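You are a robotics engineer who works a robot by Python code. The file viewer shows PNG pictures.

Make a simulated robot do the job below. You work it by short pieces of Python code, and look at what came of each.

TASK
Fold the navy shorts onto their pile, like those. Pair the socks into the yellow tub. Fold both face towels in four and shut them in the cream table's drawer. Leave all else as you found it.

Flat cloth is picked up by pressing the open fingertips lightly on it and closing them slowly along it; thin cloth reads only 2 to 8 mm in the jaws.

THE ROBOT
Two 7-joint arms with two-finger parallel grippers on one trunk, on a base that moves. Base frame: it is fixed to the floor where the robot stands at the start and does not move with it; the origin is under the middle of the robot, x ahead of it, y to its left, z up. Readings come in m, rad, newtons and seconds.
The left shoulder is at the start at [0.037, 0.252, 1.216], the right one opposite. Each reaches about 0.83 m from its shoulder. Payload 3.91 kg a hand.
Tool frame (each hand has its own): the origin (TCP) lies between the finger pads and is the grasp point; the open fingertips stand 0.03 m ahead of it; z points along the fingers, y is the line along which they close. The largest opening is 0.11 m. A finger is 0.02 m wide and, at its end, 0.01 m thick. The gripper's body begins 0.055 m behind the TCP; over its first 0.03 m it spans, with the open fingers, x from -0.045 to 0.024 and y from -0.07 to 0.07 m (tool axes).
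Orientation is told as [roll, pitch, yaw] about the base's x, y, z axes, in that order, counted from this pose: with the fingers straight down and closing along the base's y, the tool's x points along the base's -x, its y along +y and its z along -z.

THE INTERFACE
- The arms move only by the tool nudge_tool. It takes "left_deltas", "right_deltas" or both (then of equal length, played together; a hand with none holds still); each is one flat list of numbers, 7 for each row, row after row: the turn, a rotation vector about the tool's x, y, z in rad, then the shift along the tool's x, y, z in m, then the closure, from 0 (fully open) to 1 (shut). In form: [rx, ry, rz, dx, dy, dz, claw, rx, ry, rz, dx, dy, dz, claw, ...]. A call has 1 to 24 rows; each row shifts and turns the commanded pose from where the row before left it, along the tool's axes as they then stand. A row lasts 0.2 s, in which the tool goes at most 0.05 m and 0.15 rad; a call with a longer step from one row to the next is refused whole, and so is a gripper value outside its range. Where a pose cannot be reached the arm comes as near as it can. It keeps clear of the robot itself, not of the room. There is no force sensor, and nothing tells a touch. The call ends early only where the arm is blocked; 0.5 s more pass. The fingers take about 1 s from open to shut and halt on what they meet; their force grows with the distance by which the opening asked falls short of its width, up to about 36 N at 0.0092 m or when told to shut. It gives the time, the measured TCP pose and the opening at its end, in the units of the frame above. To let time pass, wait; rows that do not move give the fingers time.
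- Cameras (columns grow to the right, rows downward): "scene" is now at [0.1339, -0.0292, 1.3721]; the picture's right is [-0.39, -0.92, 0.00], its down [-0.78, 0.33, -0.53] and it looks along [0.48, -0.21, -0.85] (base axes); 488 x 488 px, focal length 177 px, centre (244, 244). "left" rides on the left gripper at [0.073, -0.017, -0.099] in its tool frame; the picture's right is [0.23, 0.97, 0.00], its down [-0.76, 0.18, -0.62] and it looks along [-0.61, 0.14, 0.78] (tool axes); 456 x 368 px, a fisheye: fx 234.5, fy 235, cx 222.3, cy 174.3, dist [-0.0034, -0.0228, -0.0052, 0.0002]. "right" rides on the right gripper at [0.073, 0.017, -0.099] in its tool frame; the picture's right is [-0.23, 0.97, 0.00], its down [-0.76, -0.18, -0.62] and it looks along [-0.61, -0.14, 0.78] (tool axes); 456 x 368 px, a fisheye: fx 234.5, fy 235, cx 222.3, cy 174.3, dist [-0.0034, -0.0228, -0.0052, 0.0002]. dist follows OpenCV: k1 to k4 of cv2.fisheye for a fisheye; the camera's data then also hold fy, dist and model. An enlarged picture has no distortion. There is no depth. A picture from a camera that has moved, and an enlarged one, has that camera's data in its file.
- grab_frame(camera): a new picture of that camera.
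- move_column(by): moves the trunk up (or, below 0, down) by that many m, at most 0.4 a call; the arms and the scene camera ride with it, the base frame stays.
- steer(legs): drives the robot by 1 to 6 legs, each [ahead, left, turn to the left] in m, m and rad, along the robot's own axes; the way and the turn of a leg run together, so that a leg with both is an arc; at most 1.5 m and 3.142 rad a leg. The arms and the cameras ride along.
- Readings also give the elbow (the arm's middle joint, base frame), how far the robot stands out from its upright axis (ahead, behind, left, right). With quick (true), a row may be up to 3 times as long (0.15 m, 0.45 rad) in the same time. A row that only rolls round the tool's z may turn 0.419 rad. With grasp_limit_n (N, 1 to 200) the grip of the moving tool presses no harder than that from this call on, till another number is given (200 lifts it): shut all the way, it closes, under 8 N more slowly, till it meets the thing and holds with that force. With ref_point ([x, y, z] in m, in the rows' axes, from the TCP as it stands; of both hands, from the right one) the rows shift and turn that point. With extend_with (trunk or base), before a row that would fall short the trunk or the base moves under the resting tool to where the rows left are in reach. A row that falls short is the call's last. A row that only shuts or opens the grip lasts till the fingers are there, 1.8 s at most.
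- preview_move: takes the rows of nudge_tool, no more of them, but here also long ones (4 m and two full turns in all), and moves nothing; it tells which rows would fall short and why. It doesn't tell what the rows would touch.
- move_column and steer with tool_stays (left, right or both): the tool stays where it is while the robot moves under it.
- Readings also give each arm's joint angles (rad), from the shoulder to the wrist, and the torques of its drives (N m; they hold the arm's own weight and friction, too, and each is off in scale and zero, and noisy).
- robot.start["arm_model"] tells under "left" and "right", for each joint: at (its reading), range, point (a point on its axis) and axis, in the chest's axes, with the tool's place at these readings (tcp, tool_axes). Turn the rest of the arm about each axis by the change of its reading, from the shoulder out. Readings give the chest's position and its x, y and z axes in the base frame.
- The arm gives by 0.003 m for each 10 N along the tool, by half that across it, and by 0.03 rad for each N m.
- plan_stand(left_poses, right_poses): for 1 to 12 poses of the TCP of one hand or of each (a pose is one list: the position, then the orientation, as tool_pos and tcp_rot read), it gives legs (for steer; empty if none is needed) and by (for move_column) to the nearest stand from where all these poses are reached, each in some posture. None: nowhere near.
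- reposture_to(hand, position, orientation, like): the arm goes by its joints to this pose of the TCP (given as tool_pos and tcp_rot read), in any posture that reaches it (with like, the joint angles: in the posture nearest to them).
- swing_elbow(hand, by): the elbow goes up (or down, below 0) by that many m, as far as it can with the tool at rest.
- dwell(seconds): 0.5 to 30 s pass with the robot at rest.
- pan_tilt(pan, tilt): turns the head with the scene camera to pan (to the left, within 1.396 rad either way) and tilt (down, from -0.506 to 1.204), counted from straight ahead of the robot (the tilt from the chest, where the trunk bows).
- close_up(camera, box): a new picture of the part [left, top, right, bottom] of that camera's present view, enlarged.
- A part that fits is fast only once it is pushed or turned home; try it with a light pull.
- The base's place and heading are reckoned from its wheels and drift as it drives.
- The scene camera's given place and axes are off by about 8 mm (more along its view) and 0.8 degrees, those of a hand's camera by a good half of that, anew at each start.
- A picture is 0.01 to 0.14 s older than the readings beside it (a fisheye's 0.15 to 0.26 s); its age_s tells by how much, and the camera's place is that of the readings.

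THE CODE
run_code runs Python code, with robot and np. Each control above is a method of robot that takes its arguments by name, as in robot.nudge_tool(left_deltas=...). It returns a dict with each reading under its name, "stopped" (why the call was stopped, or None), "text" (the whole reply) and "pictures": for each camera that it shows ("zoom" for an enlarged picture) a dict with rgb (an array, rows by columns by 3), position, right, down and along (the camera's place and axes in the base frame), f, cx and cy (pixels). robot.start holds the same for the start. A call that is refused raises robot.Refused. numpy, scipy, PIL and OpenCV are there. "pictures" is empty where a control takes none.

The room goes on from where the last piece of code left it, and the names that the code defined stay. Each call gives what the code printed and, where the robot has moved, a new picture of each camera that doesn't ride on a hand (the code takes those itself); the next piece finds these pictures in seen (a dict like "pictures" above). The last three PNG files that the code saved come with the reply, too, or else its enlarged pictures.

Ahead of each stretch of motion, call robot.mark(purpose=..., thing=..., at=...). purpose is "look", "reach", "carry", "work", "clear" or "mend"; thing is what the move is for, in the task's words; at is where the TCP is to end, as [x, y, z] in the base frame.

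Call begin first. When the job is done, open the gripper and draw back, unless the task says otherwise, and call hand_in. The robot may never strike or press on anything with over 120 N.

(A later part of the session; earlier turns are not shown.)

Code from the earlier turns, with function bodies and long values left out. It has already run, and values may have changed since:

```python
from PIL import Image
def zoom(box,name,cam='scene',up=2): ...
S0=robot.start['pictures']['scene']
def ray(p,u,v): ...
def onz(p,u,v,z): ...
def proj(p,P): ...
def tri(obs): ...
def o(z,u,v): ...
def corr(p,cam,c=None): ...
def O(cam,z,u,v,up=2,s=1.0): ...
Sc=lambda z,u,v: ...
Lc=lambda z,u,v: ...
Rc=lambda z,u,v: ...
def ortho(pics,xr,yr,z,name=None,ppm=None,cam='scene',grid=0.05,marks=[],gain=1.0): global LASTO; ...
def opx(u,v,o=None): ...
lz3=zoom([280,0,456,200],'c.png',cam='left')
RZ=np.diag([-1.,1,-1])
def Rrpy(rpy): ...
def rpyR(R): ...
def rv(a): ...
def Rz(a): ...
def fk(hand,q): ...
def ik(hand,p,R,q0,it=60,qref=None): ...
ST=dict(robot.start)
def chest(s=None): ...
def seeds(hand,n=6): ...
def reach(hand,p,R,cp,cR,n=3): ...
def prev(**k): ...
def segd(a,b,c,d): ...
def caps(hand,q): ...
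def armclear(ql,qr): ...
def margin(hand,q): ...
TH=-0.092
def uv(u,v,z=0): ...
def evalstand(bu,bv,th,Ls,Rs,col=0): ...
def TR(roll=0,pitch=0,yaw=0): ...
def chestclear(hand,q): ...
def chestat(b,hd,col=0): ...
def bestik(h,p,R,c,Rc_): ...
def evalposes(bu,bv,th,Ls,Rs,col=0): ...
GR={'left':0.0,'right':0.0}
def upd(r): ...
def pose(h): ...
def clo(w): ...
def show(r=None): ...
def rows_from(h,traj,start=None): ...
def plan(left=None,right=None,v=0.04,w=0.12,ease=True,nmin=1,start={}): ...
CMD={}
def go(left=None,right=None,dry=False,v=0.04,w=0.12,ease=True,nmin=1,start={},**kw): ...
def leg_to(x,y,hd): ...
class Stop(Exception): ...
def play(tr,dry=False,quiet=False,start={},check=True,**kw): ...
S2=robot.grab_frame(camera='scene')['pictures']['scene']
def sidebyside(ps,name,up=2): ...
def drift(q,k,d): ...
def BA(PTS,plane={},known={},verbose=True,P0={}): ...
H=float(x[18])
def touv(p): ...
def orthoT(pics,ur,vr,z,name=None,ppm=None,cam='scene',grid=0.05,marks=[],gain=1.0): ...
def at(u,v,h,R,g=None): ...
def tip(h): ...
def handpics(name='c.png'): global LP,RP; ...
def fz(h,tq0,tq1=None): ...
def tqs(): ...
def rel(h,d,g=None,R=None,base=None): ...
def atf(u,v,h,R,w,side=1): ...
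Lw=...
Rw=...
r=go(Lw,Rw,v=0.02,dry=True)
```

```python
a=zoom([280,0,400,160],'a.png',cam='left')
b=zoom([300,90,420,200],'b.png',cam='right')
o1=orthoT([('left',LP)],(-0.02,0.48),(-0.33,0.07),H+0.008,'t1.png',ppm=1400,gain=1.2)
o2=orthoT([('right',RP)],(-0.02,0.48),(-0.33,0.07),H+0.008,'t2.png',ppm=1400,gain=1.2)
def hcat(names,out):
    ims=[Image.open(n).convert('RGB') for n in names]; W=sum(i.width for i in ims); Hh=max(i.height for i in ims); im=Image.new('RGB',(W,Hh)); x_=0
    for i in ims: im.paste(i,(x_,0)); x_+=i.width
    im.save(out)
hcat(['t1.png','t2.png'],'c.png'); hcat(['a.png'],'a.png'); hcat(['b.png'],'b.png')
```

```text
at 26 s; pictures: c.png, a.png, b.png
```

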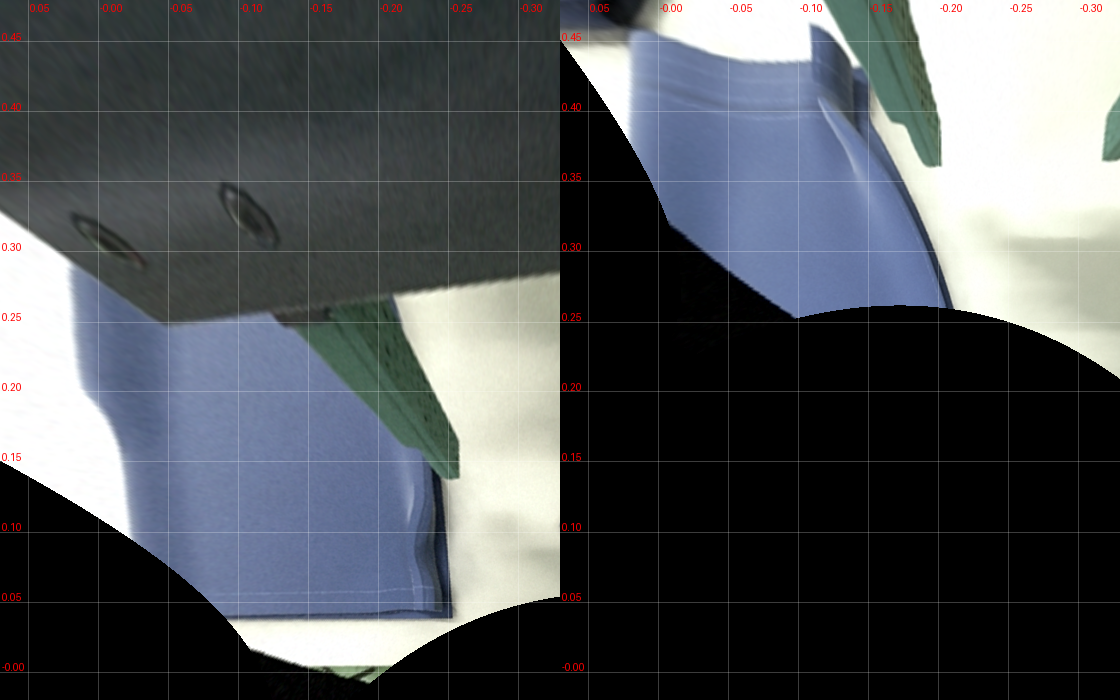

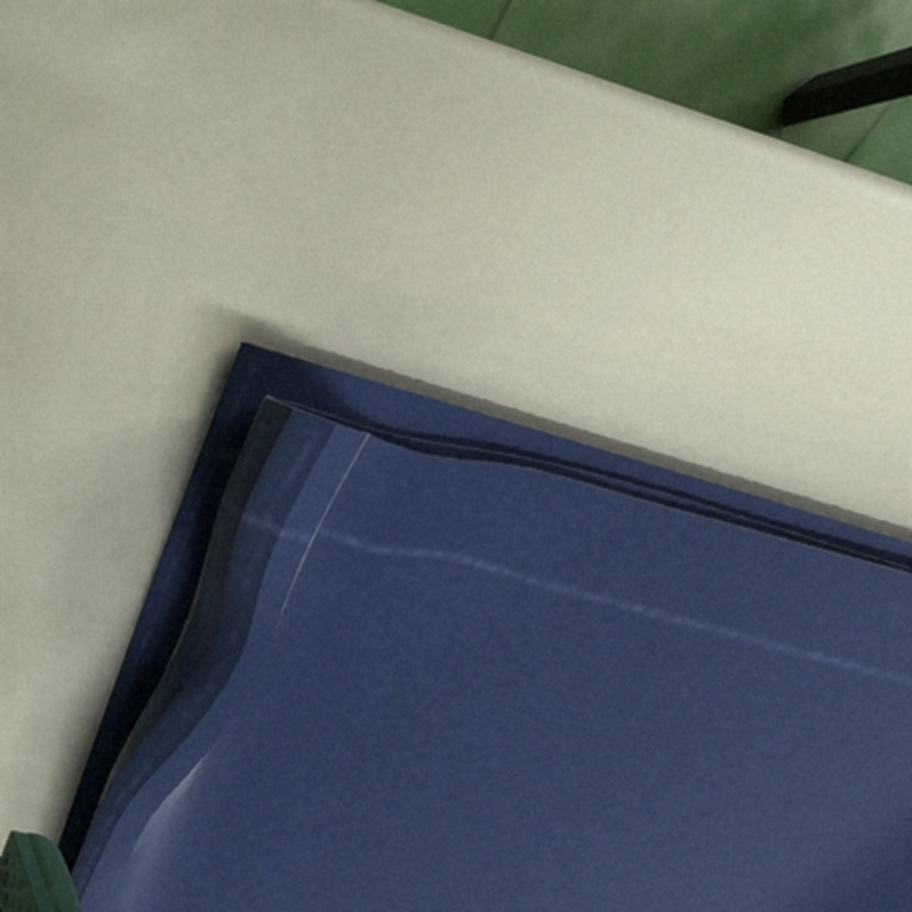

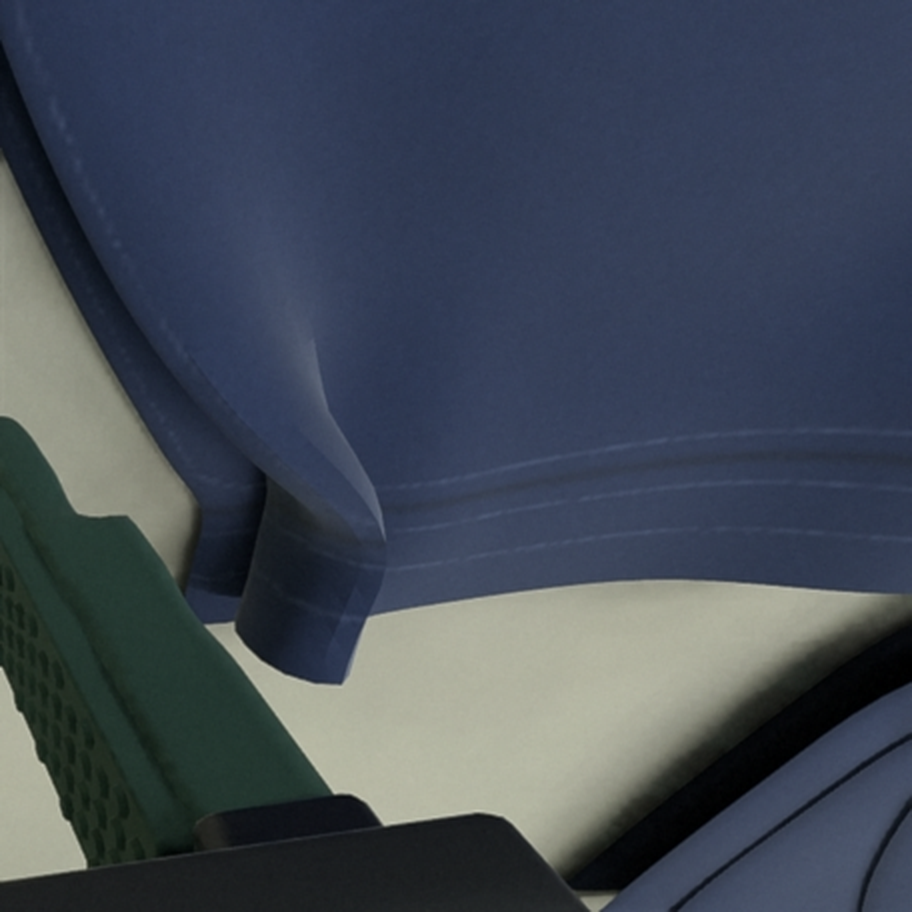

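```python
Sx=robot.grab_frame(camera='scene')['pictures']['scene']
w1=zoom([380,80,430,130],'a.png',up=1)
print('corner',tri([(corr(S0,'scene'),259,32),(corr(S2,'scene'),445,101),(corr(Sx,'scene'),399,103)]))
Pc=tri([(corr(S0,'scene'),259,32),(corr(S2,'scene'),445,101),(corr(Sx,'scene'),399,103)])[0]; print(touv(Pc))
print('wall foot',touv([0.081,-0.419]),touv([0.407,-0.449]))
for u,v in [(320,612),(478,518),(345,720)]: print('stool',touv(onz(corr(lz3,'left'),u/2,v/2,0)).round(3))
print('table leg',touv(onz(corr(lz3,'left'),232/2,718/2,0)).round(3))
def TQ(side,alpha,yaw=0): # closing along u, fingers leaning ahead by alpha; side +1 left hand
    return Rz(TH+yaw)@rv([0,-alpha,0])@Rz(-side*np.pi/2)@RZ
for col in (0,-0.1):
  for bu,bv,th in ((-0.14,0.03,0.1),(-0.12,0.03,0.1),(-0.14,0.0,0.15)):
    Ls=[at(0.665,0.193,0.21,TQ(1,1.15))[:2],at(0.49,0.193,0.05,TQ(1,0.9))[:2],at(0.42,0.193,0.07,TQ(1,0.9))[:2]]
    Rs=[at(0.665,0.033,0.21,TQ(-1,1.15))[:2],at(0.49,0.033,0.05,TQ(-1,0.9))[:2],at(0.42,0.033,0.07,TQ(-1,0.9))[:2]]
    print(col,bu,bv,th,evalposes(bu,bv,th,Ls,Rs,col))
```

```text
corner (array([ 1.1800832 , -0.52309551,  1.2056896 ]), [0.0017364246544084195, 0.0036223488762270107, 0.004034811074290372])
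[ 0.69499356 -0.80668948]
wall foot [-0.40900488 -0.80400727] [-0.08162743 -0.80393069]
stool [-0.219  0.303]
stool [-0.458  0.491]
stool [-0.032  0.544]
table leg [0.06  0.252]
0 -0.14 0.03 0.1 e0.000/0.000 m0.54/0.47 el0.8/0.8 ch0.18/0.17 aa0.04 | e0.000/0.000 m0.77/0.61 el1.5/1.4 ch0.19/0.16 aa0.04 | e0.000/0.000 m0.71/0.56 el1.8/1.7 ch0.18/0.15 aa0.04
0 -0.12 0.03 0.1 e0.000/0.000 m0.55/0.38 el1.0/1.0 ch0.18/0.16 aa0.04 | e0.000/0.000 m0.80/0.63 el1.6/1.5 ch0.19/0.16 aa0.04 | e0.000/0.000 m0.64/0.55 el1.9/1.8 ch0.17/0.12 aa0.04
0 -0.14 0.0 0.15 e0.000/0.000 m0.50/0.47 el0.7/0.8 ch0.18/0.17 aa0.04 | e0.000/0.000 m0.77/0.59 el1.4/1.4 ch0.19/0.16 aa0.04 | e0.000/0.000 m0.74/0.52 el1.8/1.7 ch0.18/0.15 aa0.04
-0.1 -0.14 0.03 0.1 e0.000/0.000 m0.45/0.39 el1.1/1.1 ch0.18/0.17 aa0.04 | e0.000/0.000 m0.73/0.61 el1.7/1.7 ch0.20/0.19 aa0.04 | e0.000/0.000 m0.47/0.37 el2.0/1.9 ch0.17/0.16 aa0.04
-0.1 -0.12 0.03 0.1 e0.000/0.000 m0.49/0.62 el1.2/1.2 ch0.18/0.18 aa0.04 | e0.000/0.000 m0.69/0.45 el1.8/1.8 ch0.19/0.18 aa0.04 | e0.000/0.000 m0.40/0.36 el2.1/2.0 ch0.16/0.15 aa0.04
-0.1 -0.14 0.0 0.15 e0.000/0.000 m0.53/0.39 el1.0/1.1 ch0.18/0.17 aa0.04 | e0.000/0.000 m0.80/0.57 el1.7/1.7 ch0.21/0.19 aa0.04 | e0.000/0.000 m0.50/0.37 el2.0/1.9 ch0.18/0.16 aa0.04
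at 26 s; pictures: a.png
```

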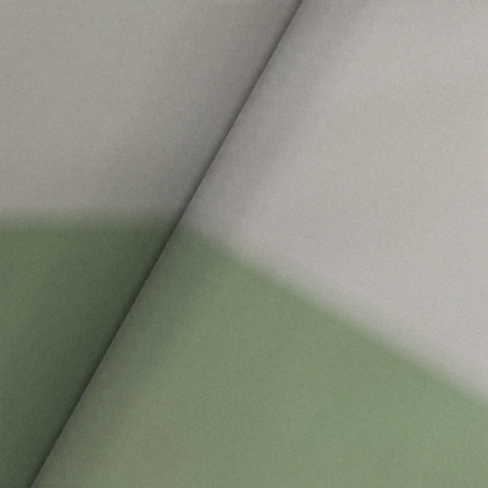

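```python
uF=0.216; vL=-0.037; vR=-0.192; wF=0.07
def TY(yaw,alpha=0,roll=0): return Rz(TH)@Rrpy([roll,-alpha,0])@rv([0,0,-yaw])
Lw=[at(0.15,-0.22,0.06,TY(-0.3,.05),clo(wF)),at(0.175,-0.15,0.065,TY(-0.65,.03),clo(wF)),at(0.19,-0.11,0.065,TY(-0.85),clo(wF)),at(0.20,-0.08,0.06,TY(-1.05),clo(wF)),at(0.208,-0.06,0.055,TY(-1.25),clo(wF)),at(0.213,-0.045,0.05,TY(-1.45),clo(wF)),at(uF,vL,0.04,TY(-1.571),clo(wF)),at(uF,vL,0.025,TY(-1.571),clo(wF))]
Rw=[atf(0.395,-0.12,0.055,TR(0,-.25,0),0.08),atf(0.41,-0.088,0.035,TR(0,-.25,0),0.08),atf(0.41,-0.10,0.014,TR(0,-.25,0),0.08),atf(0.41,-0.135,0.013,TR(0,-.25,0),0.08),atf(0.41,-0.17,0.012,TR(0,-.25,0),0.08),at(0.36,-0.225,0.05,TY(0.4,.2),clo(wF)),at(0.24,-0.2,0.05,TY(1.35,.05),clo(wF)),at(uF,vR,0.025,TY(1.571),clo(wF))]
r=go(Lw,Rw,v=0.03,w=0.13,dry=True)
c,Rc_=chest(); 
for a,b in zip(Lw,Rw):
    ql,el=bestik('left',a[0],a[1],c,Rc_); qr,er=bestik('right',b[0],b[1],c,Rc_); print(round(el,3),round(er,3),round(margin('left',ql),2),round(margin('right',qr),2),round(armclear(ql,qr),3),qr.round(2))
```

```text
25 rows: every row is in reach
0.0 0.0 0.31 0.44 0.048 [ 1.26  0.41 -1.07  1.33  0.74 -1.57  1.29]
0.0 0.0 0.39 0.47 0.041 [ 1.22  0.24 -0.92  1.1   0.58 -1.53  1.15]
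0.0 0.0 0.41 0.51 0.05 [ 1.19  0.26 -0.92  1.1   0.57 -1.5   1.14]
0.0 0.0 0.4 0.37 0.07 [ 0.95  0.13 -0.42  1.24  0.16 -1.64  0.86]
0.0 0.0 0.43 0.34 0.096 [ 0.88  0.2  -0.39  1.35  0.19 -1.67  0.83]
0.0 0.0 0.46 0.42 0.082 [ 1.2   0.63 -1.11  1.62  0.85 -1.58  0.98]
0.0 0.0 0.48 0.42 0.044 [ 1.3   0.61 -1.35  1.84  1.05 -1.58  0.36]
0.0 0.0 0.51 0.47 0.035 [ 1.28  0.57 -1.39  1.81  1.06 -1.54  0.16]
at 26 s; pictures: scene
```

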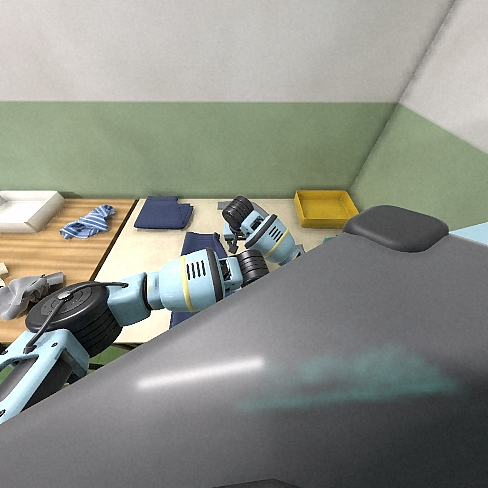

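```python
robot.mark(purpose='work',thing='the navy shorts',at=list(Rw[5][0]))
go(Lw[:6],Rw[:6],v=0.03,w=0.13); show(); handpics(); z7=zoom([100,170,290,360],'a.png')
```

```text
left err mm [ 0.1 -0.1  0.1] rot 0.007 w 0.0698
right err mm [ 0.7 -0.7 -0.1] rot 0.002 w 0.0701
t 29.9 stop None base [0.3246, 0.0732, 0.441] chest [0.3393, 0.0798, 1.2214]
  left [0.7702, 0.2796, 0.8649] [-0.002, 0.002, -1.536] w 0.0698 q [1.658, 0.122, -1.766, 1.297, 1.424, -1.307, -0.761] tq [18.68, -1.48, 5.71, -0.36, -0.03, -0.17, 0.18]
  right [0.8947, 0.0868, 0.8641] [-0.08, -0.185, 0.316] w 0.0701 q [0.843, 0.302, -0.464, 1.623, 0.342, -1.864, 0.571] tq [15.71, 1.8, 5.05, 6.33, -0.12, 0.14, -0.03]
at 30 s; pictures: scene, c.png, a.png
```

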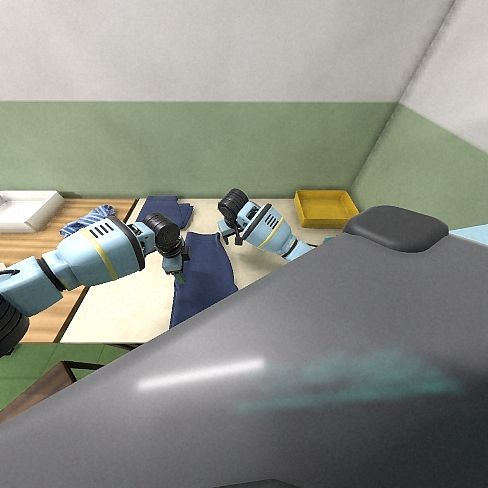

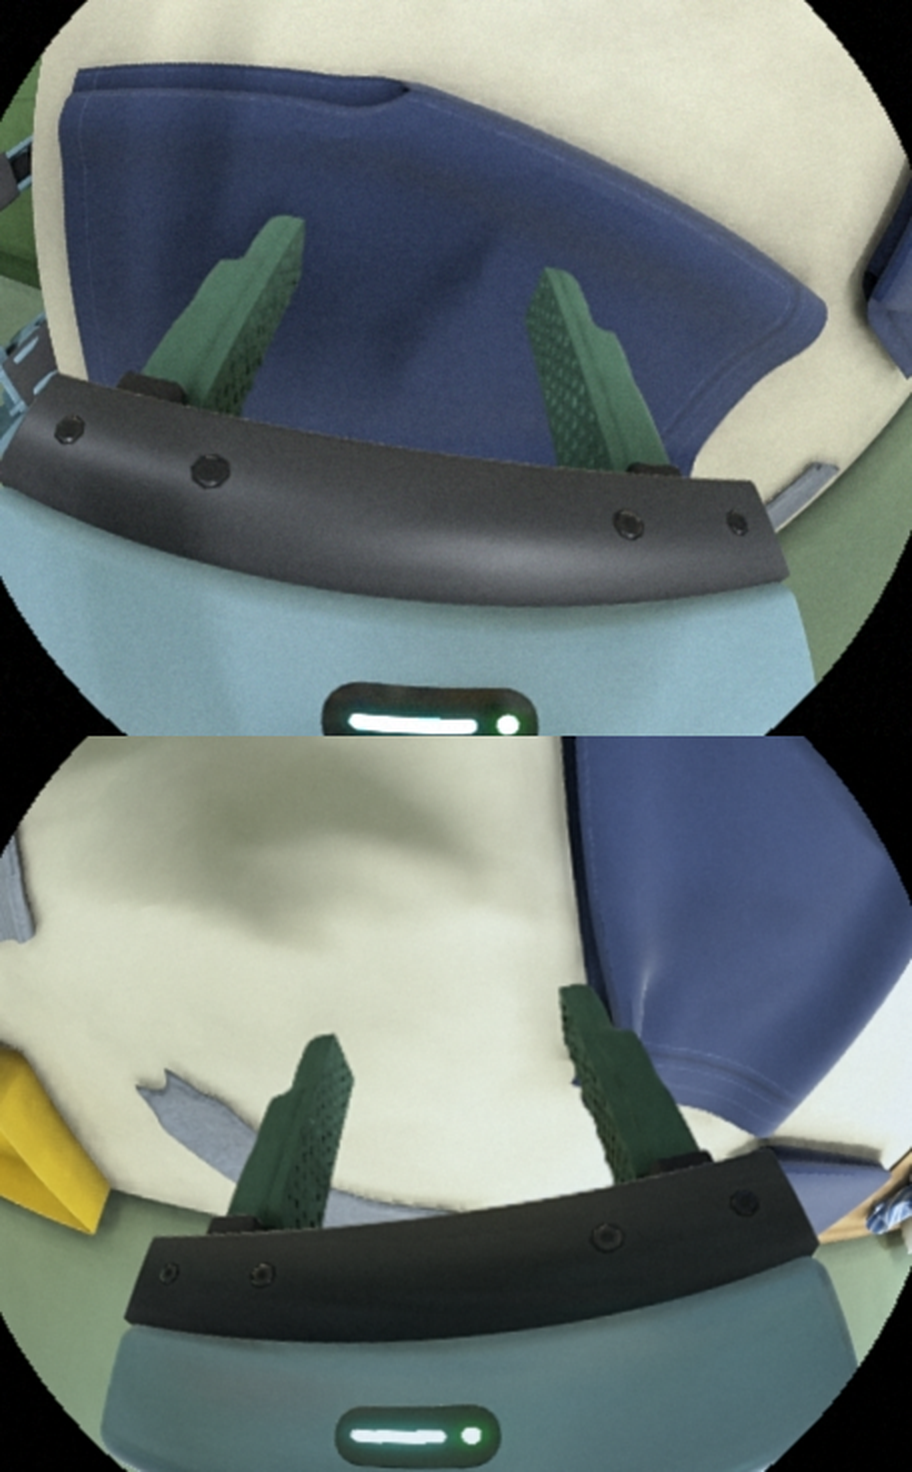

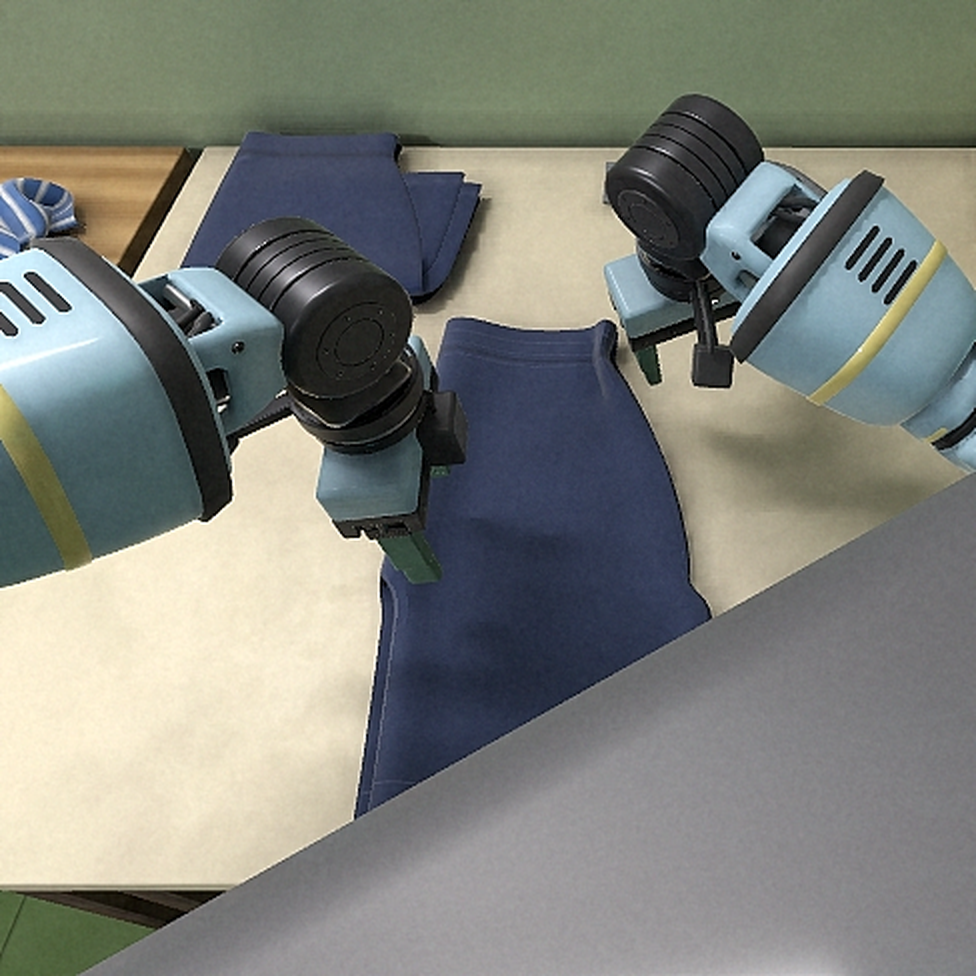

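```python
vR=-0.188
RL=TY(-1.571); RR=TY(1.571)
robot.mark(purpose='reach',thing='the navy shorts',at=list(at(uF,vR,0,RR)[0]))
go([at(uF,vL,0.04,RL),at(uF,vL,0.018,RL)],[at(0.24,-0.2,0.05,TY(1.35,.05)),at(uF,vR,0.02,RR)],v=0.03,w=0.13)
T0=tqs(); hL=-0.004; hR=-0.002
go([at(uF,vL,hL,RL)],[at(uF,vR,hR,RR)],v=0.012)
for h in('left','right'): print(h,tip(h).round(4),fz(h,T0[h]).round(1))
handpics()
```

```text
left err mm [-0.2 -0.   0.8] rot 0.005 w 0.0698
right err mm [-0.7  0.8  0.6] rot 0.002 w 0.0701
left err mm [-0.   0.3  1.2] rot 0.005 w 0.0698
right err mm [ 0.4 -0.3  2.5] rot 0.004 w 0.0701
left [ 0.216  -0.0367 -0.0028] [0.5 1.3 4.2]
right [ 0.2165 -0.1882  0.0005] [-0.1 -1.3  7.5]
at 34 s; pictures: scene, c.png
```

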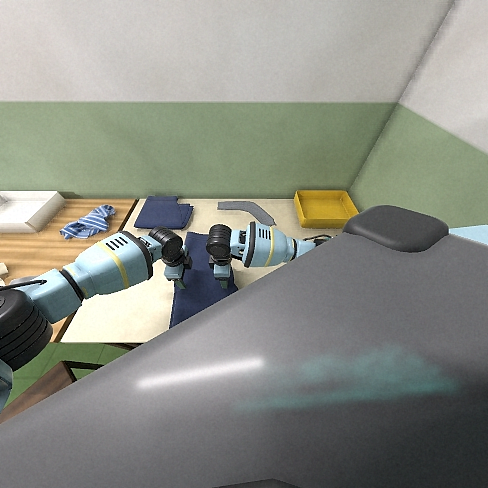

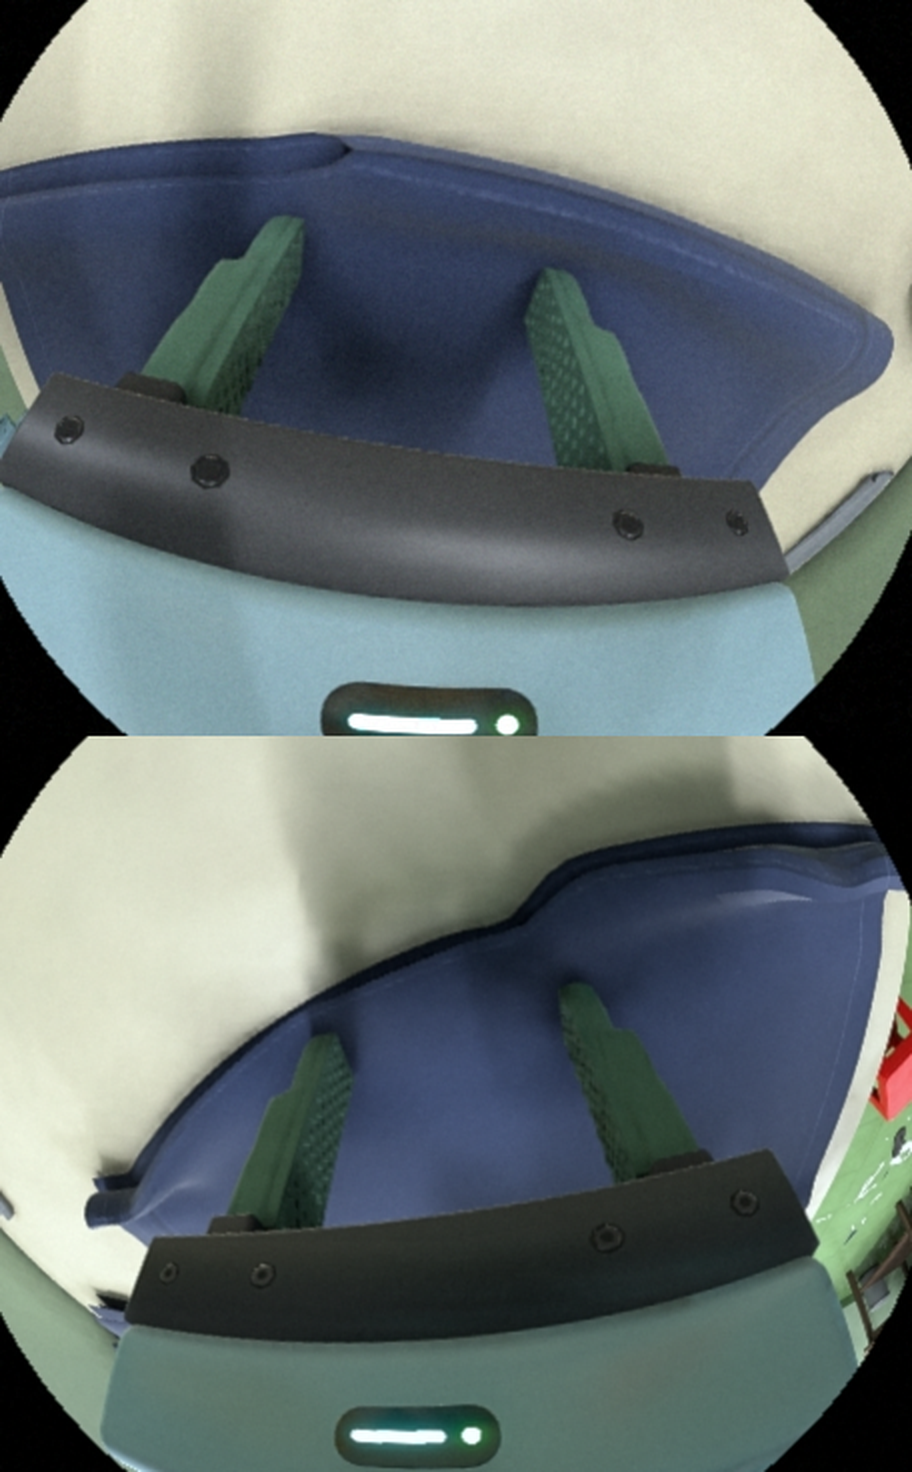

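```python
robot.mark(purpose='work',thing='the navy shorts',at=list(at(uF,vR,hR,RR)[0]))
go([at(uF,vL,hL,RL,1.0)],[at(uF,vR,hR+0.0005,RR,1.0)],nmin=10,ease=False,start=dict(CMD))
for h in('left','right'): print(h,tip(h).round(4),fz(h,T0[h]).round(1))
handpics(); z7=zoom([130,200,270,340],'a.png')
```

```text
left err mm [ 0.1 -0.8  1.8] rot 0.006 w 0.0093
right err mm [0.8 0.3 2.7] rot 0.01 w 0.0087
left [ 0.2163 -0.0378 -0.0022] [1.3 0.  3.7]
right [ 0.2169 -0.1873  0.0012] [-0.1  0.8  6.8]
at 38 s; pictures: scene, c.png, a.png
```

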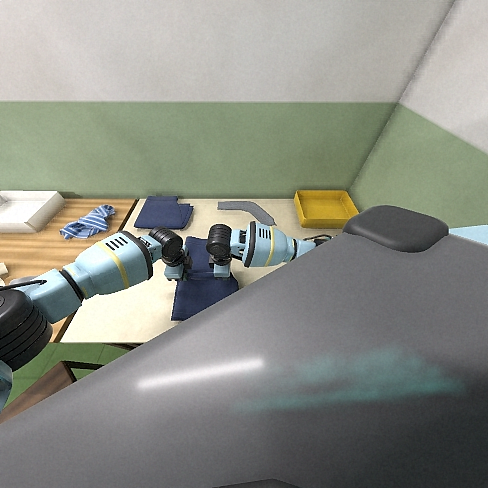

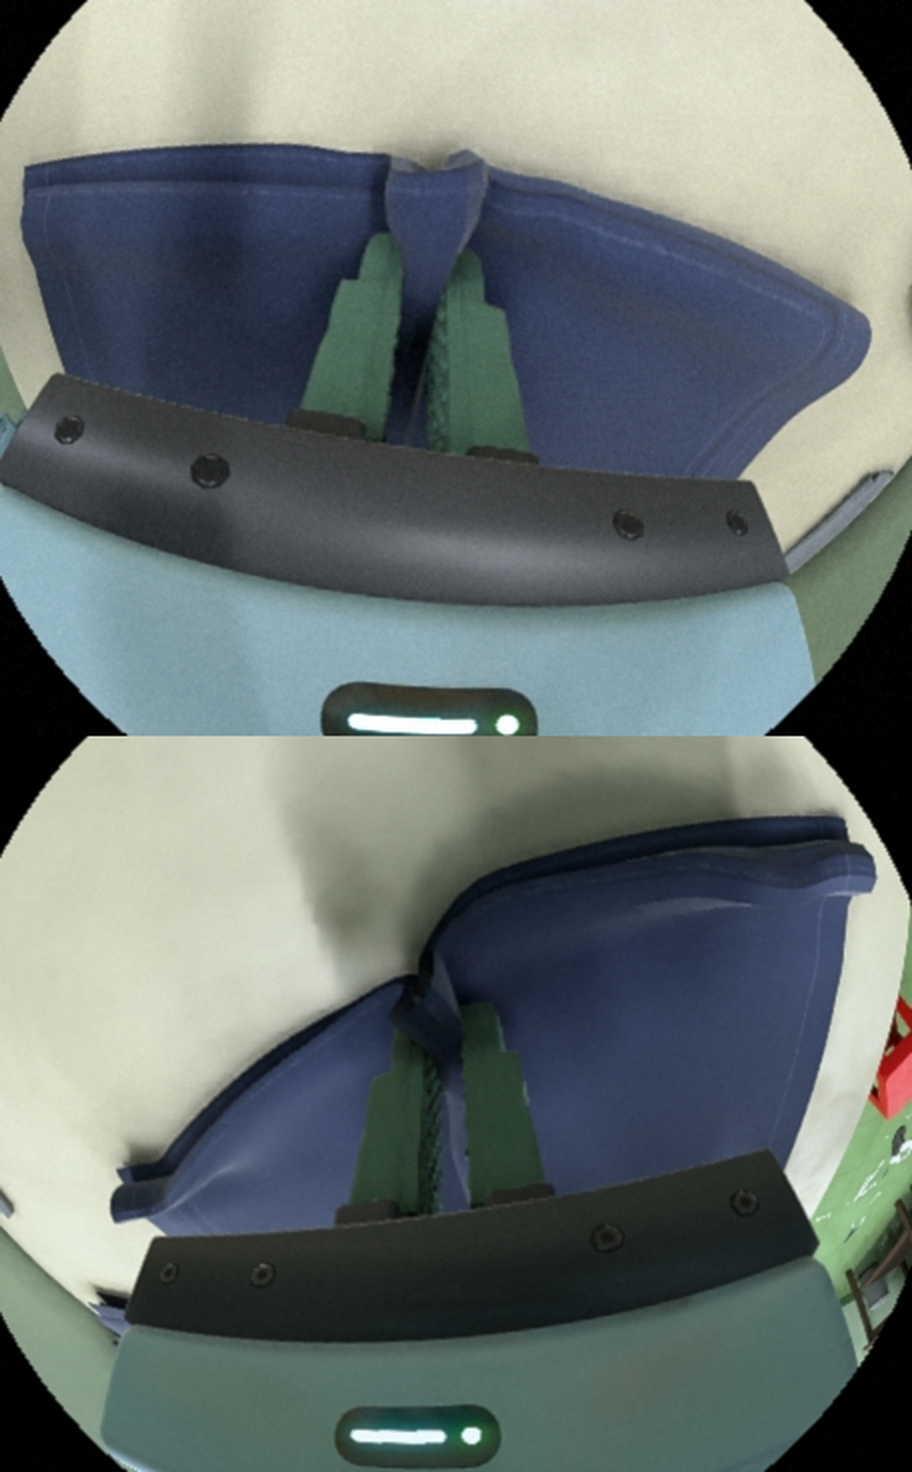

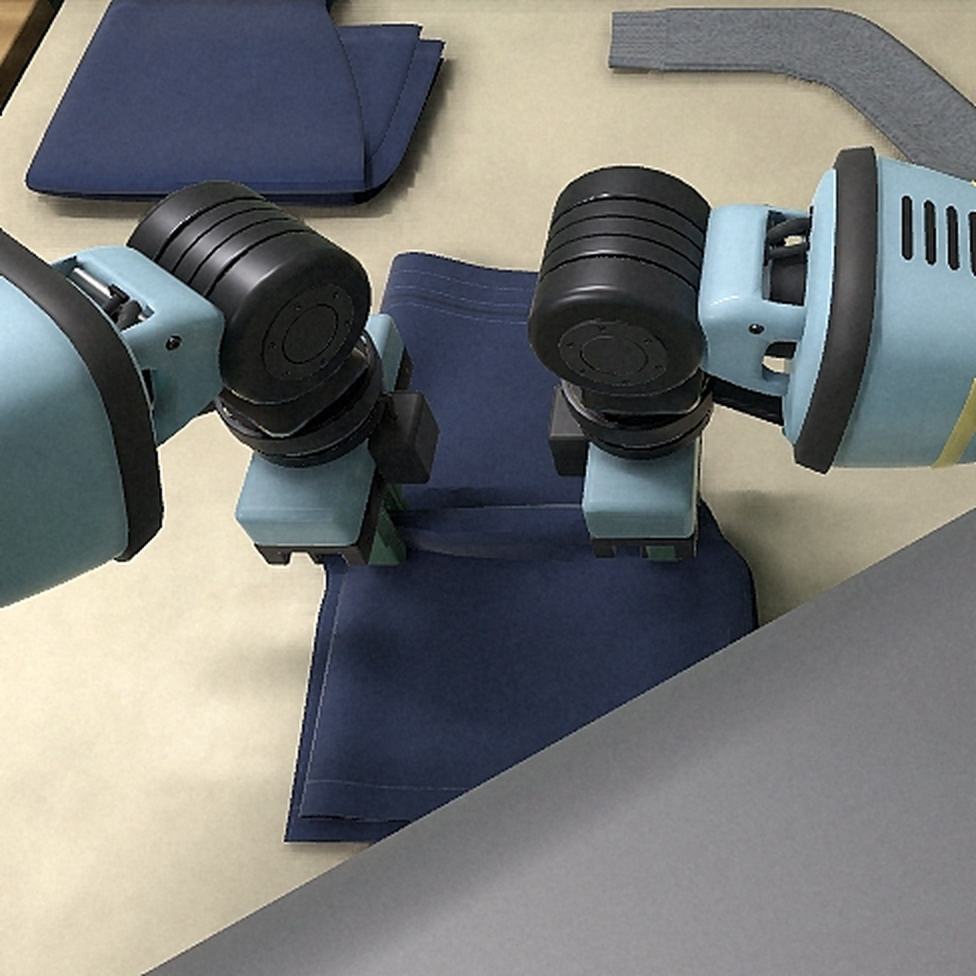

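```python
sep=vL-vR
def pair(u,v,h,alpha,yaw=0,s=None,g=1.0,dh=0.003):
    s=s or sep; d=np.array([-np.sin(yaw),np.cos(yaw)])*s/2
    return at(u+d[0],v+d[1],h-dh/2,TQ(1,alpha,yaw),g),at(u-d[0],v-d[1],h+dh/2,TQ(-1,alpha,yaw),g)
def gop(ws,**k): return go([a[0] for a in ws],[a[1] for a in ws],**k)
vm=(vL+vR)/2
ws=[pair(uF,vm,0.06,0.05),pair(uF+.003,vm,0.13,0.3),pair(uF+.01,vm+.005,0.2,0.6,0.05),pair(0.25,-0.04,0.25,0.9,0.41)]
r=gop(ws,v=0.035,dry=True,start=dict(CMD))
if 'would fall short' not in r['text']:
    robot.mark(purpose='carry',thing='the navy shorts',at=list(ws[-1][1][0]))
    gop(ws,v=0.035,start=dict(CMD)); show(); handpics(); z7=zoom([100,170,290,360],'a.png')
```

```text
12 rows: every row is in reach
left err mm [ 0.1  0.6 -0.1] rot 0.003 w 0.0084
right err mm [ 0.8  0.5 -0.7] rot 0.006 w 0.0081
t 41.2 stop None base [0.3246, 0.0732, 0.441] chest [0.3392, 0.0802, 1.2219]
  left [0.7616, 0.3462, 1.0519] [0.899, 0.002, -1.255] w 0.0084 q [1.857, 0.496, -1.707, 2.087, 0.585, -1.422, 0.031] tq [16.48, -0.73, 6.66, -0.84, -0.93, -0.3, 0.07]
  right [0.8095, 0.2027, 1.0543] [-0.895, -0.002, 1.892] w 0.0081 q [1.895, 0.471, -1.74, 2.133, 0.635, -1.642, 0.246] tq [16.32, 0.97, 10.14, 0.22, -1.14, -0.16, -0.04]
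at 43 s; pictures: scene, c.png, a.png
```

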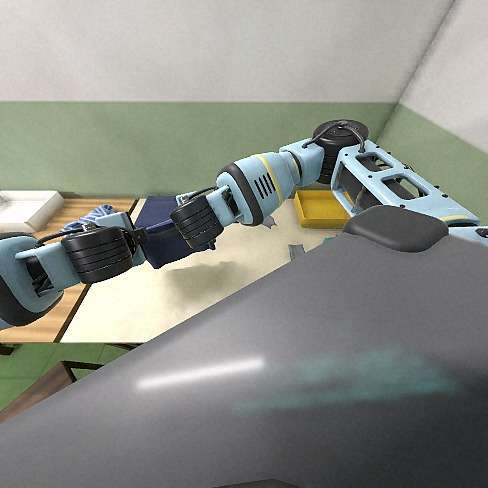

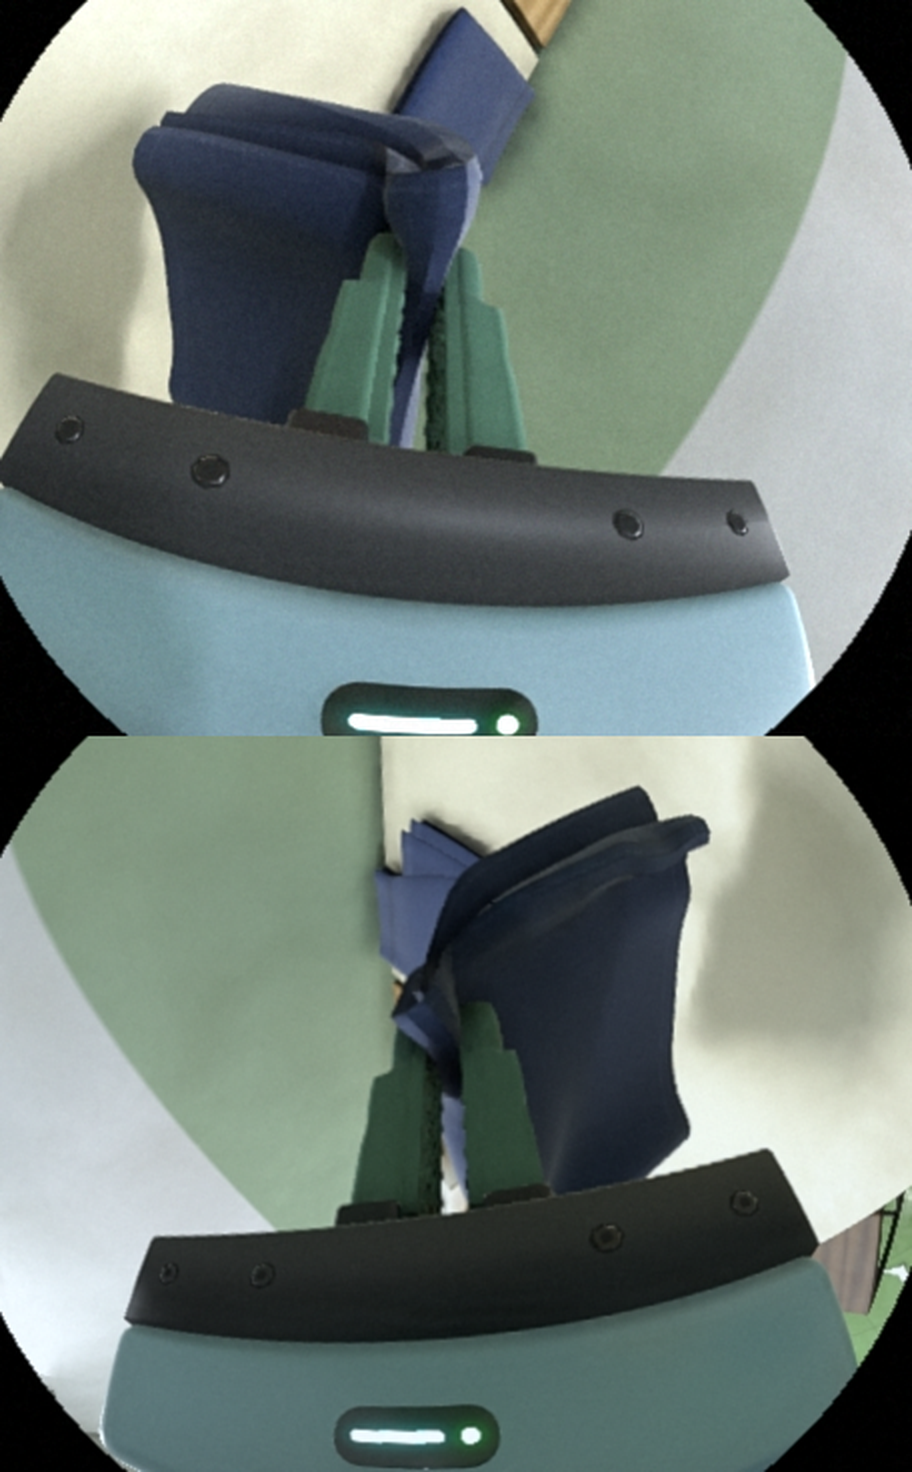

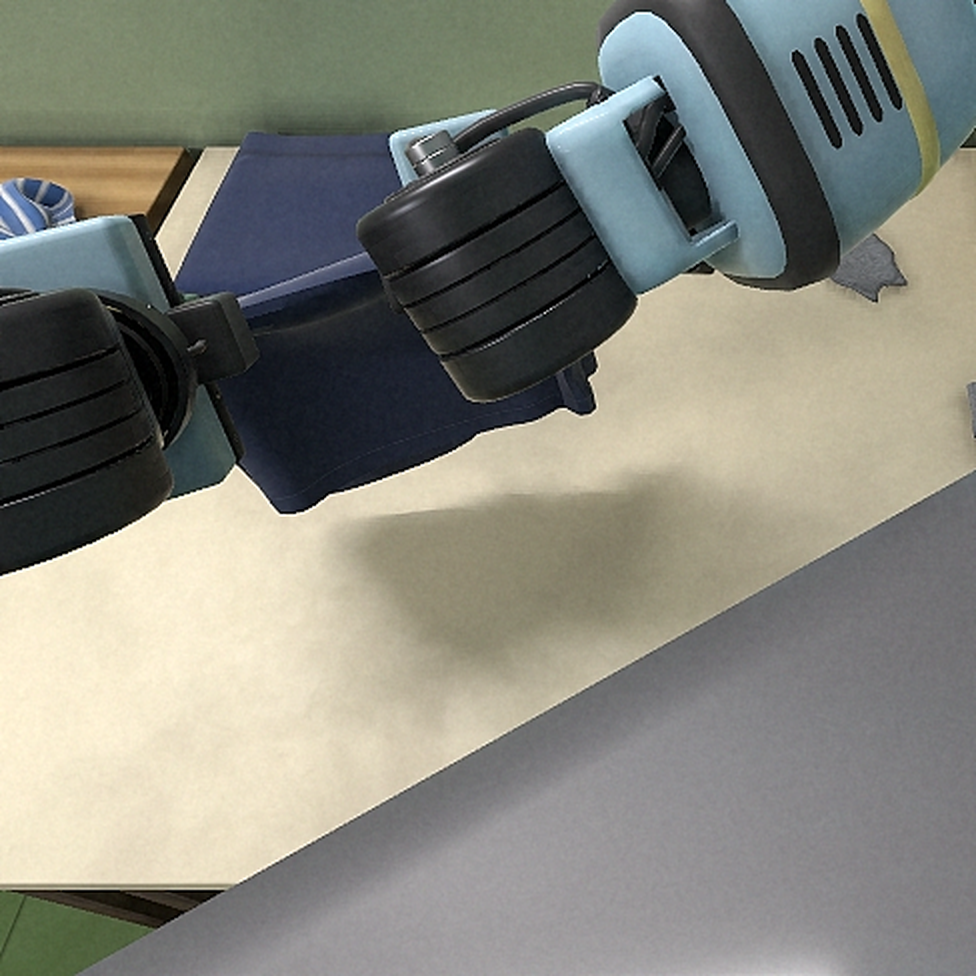

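```python
b=uv(-.15,0.0); robot.mark(purpose='carry',thing='the navy shorts',at=list(uv(0.39,0.04,1.054)))
r=upd(robot.steer(legs=[leg_to(b[0],b[1],TH+.12)])); show(); print(touv(ST['robot x, y, heading']),tip('left'),tip('right'))
r=upd(robot.pan_tilt(pan=0.0,tilt=0.9))
handpics(); z8=zoom([130,150,330,350],'a.png')
orthoT([z8],(0.2,0.75),(-0.2,0.4),H+0.031,'b.png',ppm=1500,gain=1.4);
```

```text
t 46.8 stop None base [0.416, 0.3461, 0.011] chest [0.434, 0.3472, 1.2219]
  left [0.9289, 0.4125, 1.0509] [0.897, 0.002, -1.684] w 0.0087 q [1.857, 0.496, -1.707, 2.086, 0.585, -1.422, 0.031] tq [17.29, -0.19, 6.81, -0.65, -0.92, -0.2, 0.0]
  right [0.9126, 0.2623, 1.0538] [-0.895, 0.0, 1.463] w 0.0081 q [1.894, 0.473, -1.74, 2.135, 0.635, -1.641, 0.246] tq [16.29, 0.13, 10.37, 0.03, -1.03, -0.29, 0.01]
[-0.14571154 -0.01136635] [0.38235849 0.10141348 0.24735282] [ 0.37989041 -0.0495589   0.25020594]
at 49 s; pictures: scene, c.png, a.png, b.png
```

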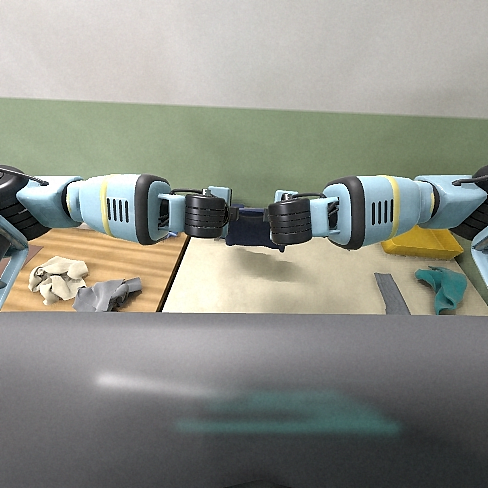

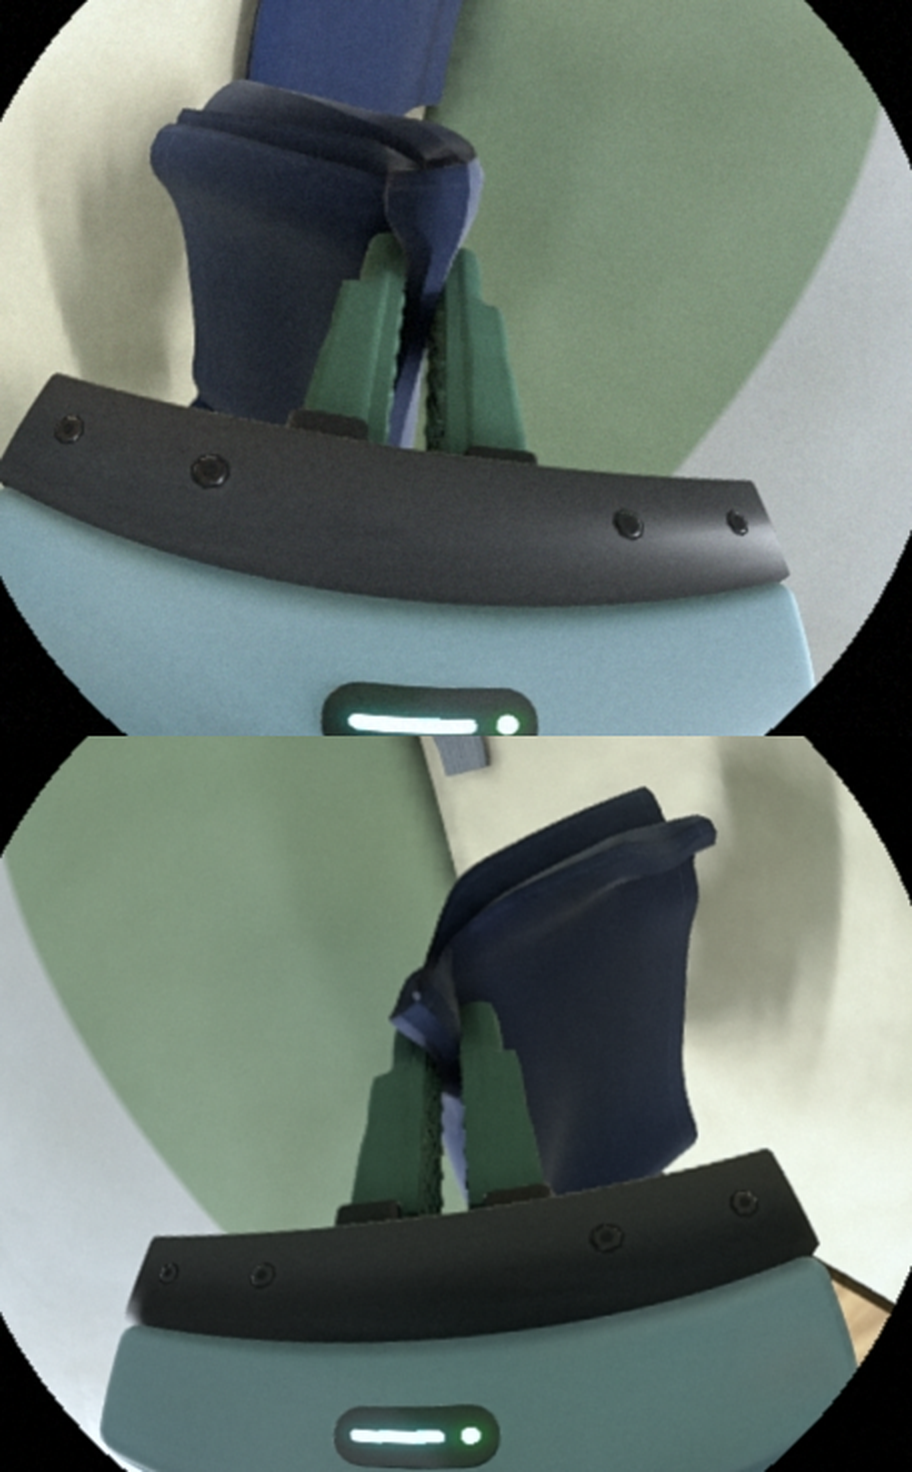

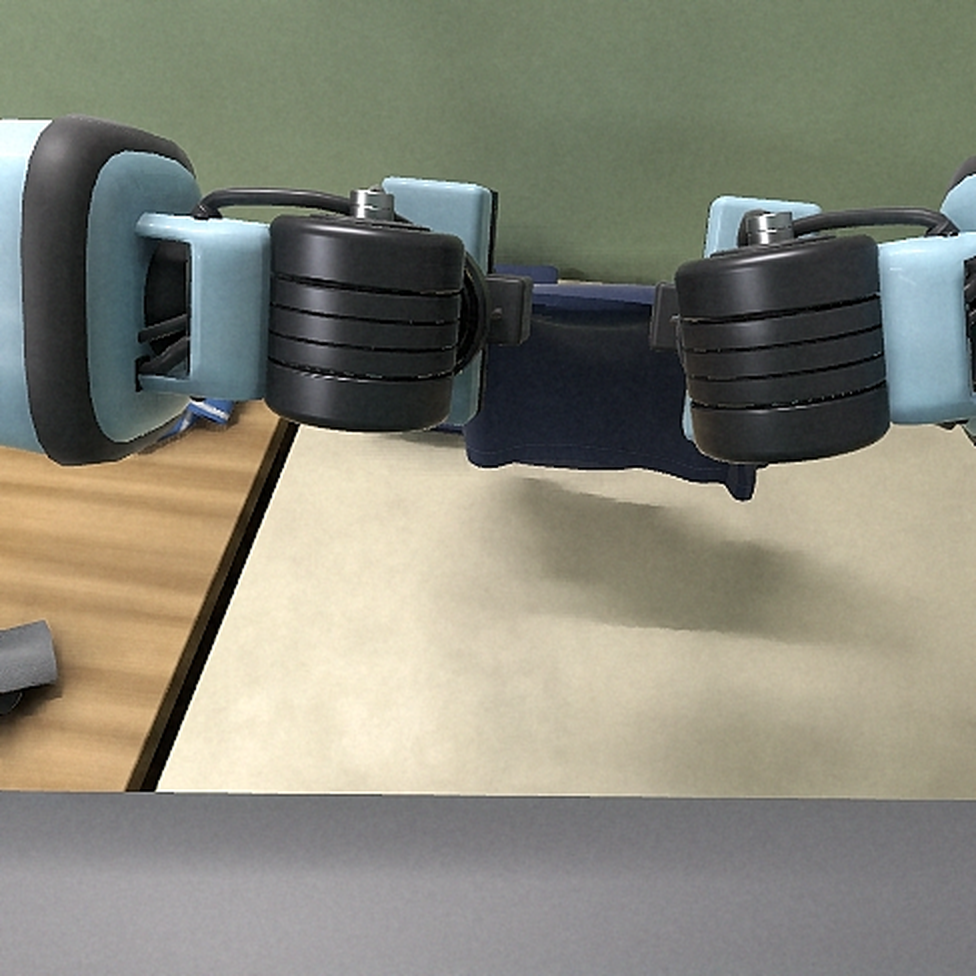

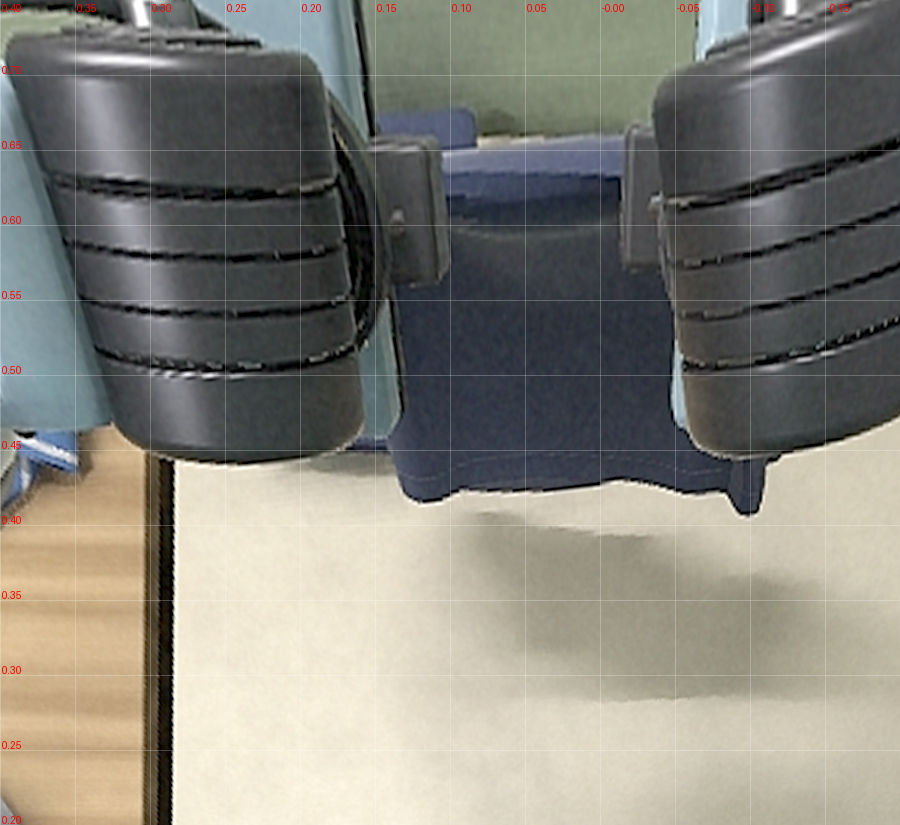

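```python
vm=0.1135
ws=[pair(0.52,0.09,0.255,1.05),pair(0.63,vm,0.245,1.15),pair(0.658,vm,0.232,1.15)]
lay=[pair(0.652,vm,0.2,1.15),pair(0.615,vm,0.16,1.1),pair(0.565,vm,0.11,1.05),pair(0.52,vm,0.07,1.0),pair(0.492,vm,0.05,0.95)]
r=gop(ws+lay,v=0.035,dry=True)
if 'would fall short' not in r['text']:
    robot.mark(purpose='carry',thing='the navy shorts',at=list(ws[-1][1][0]))
    gop(ws,v=0.03); show(); handpics(); z7=zoom([160,170,310,320],'a.png')
```

```text
17 rows: every row is in reach
left err mm [ 0.1 -0.1  0.8] rot 0.005 w 0.0084
right err mm [-0.4  0.4  0.5] rot 0.003 w 0.0081
t 52.2 stop None base [0.4161, 0.3463, 0.011] chest [0.4339, 0.347, 1.2219]
  left [1.2076, 0.4742, 1.0284] [1.152, -0.004, -1.666] w 0.0084 q [1.738, 0.23, -1.709, 0.885, 0.464, -0.565, -0.278] tq [23.02, -0.2, 4.97, -0.95, -0.73, -0.14, 0.11]
  right [1.1932, 0.3243, 1.0311] [-1.148, 0.0, 1.477] w 0.0081 q [1.745, -0.084, -1.759, 0.658, 0.452, -0.833, -0.106] tq [22.08, 0.66, 5.83, -1.48, -0.97, 0.07, -0.08]
at 53 s; pictures: scene, c.png, a.png
```

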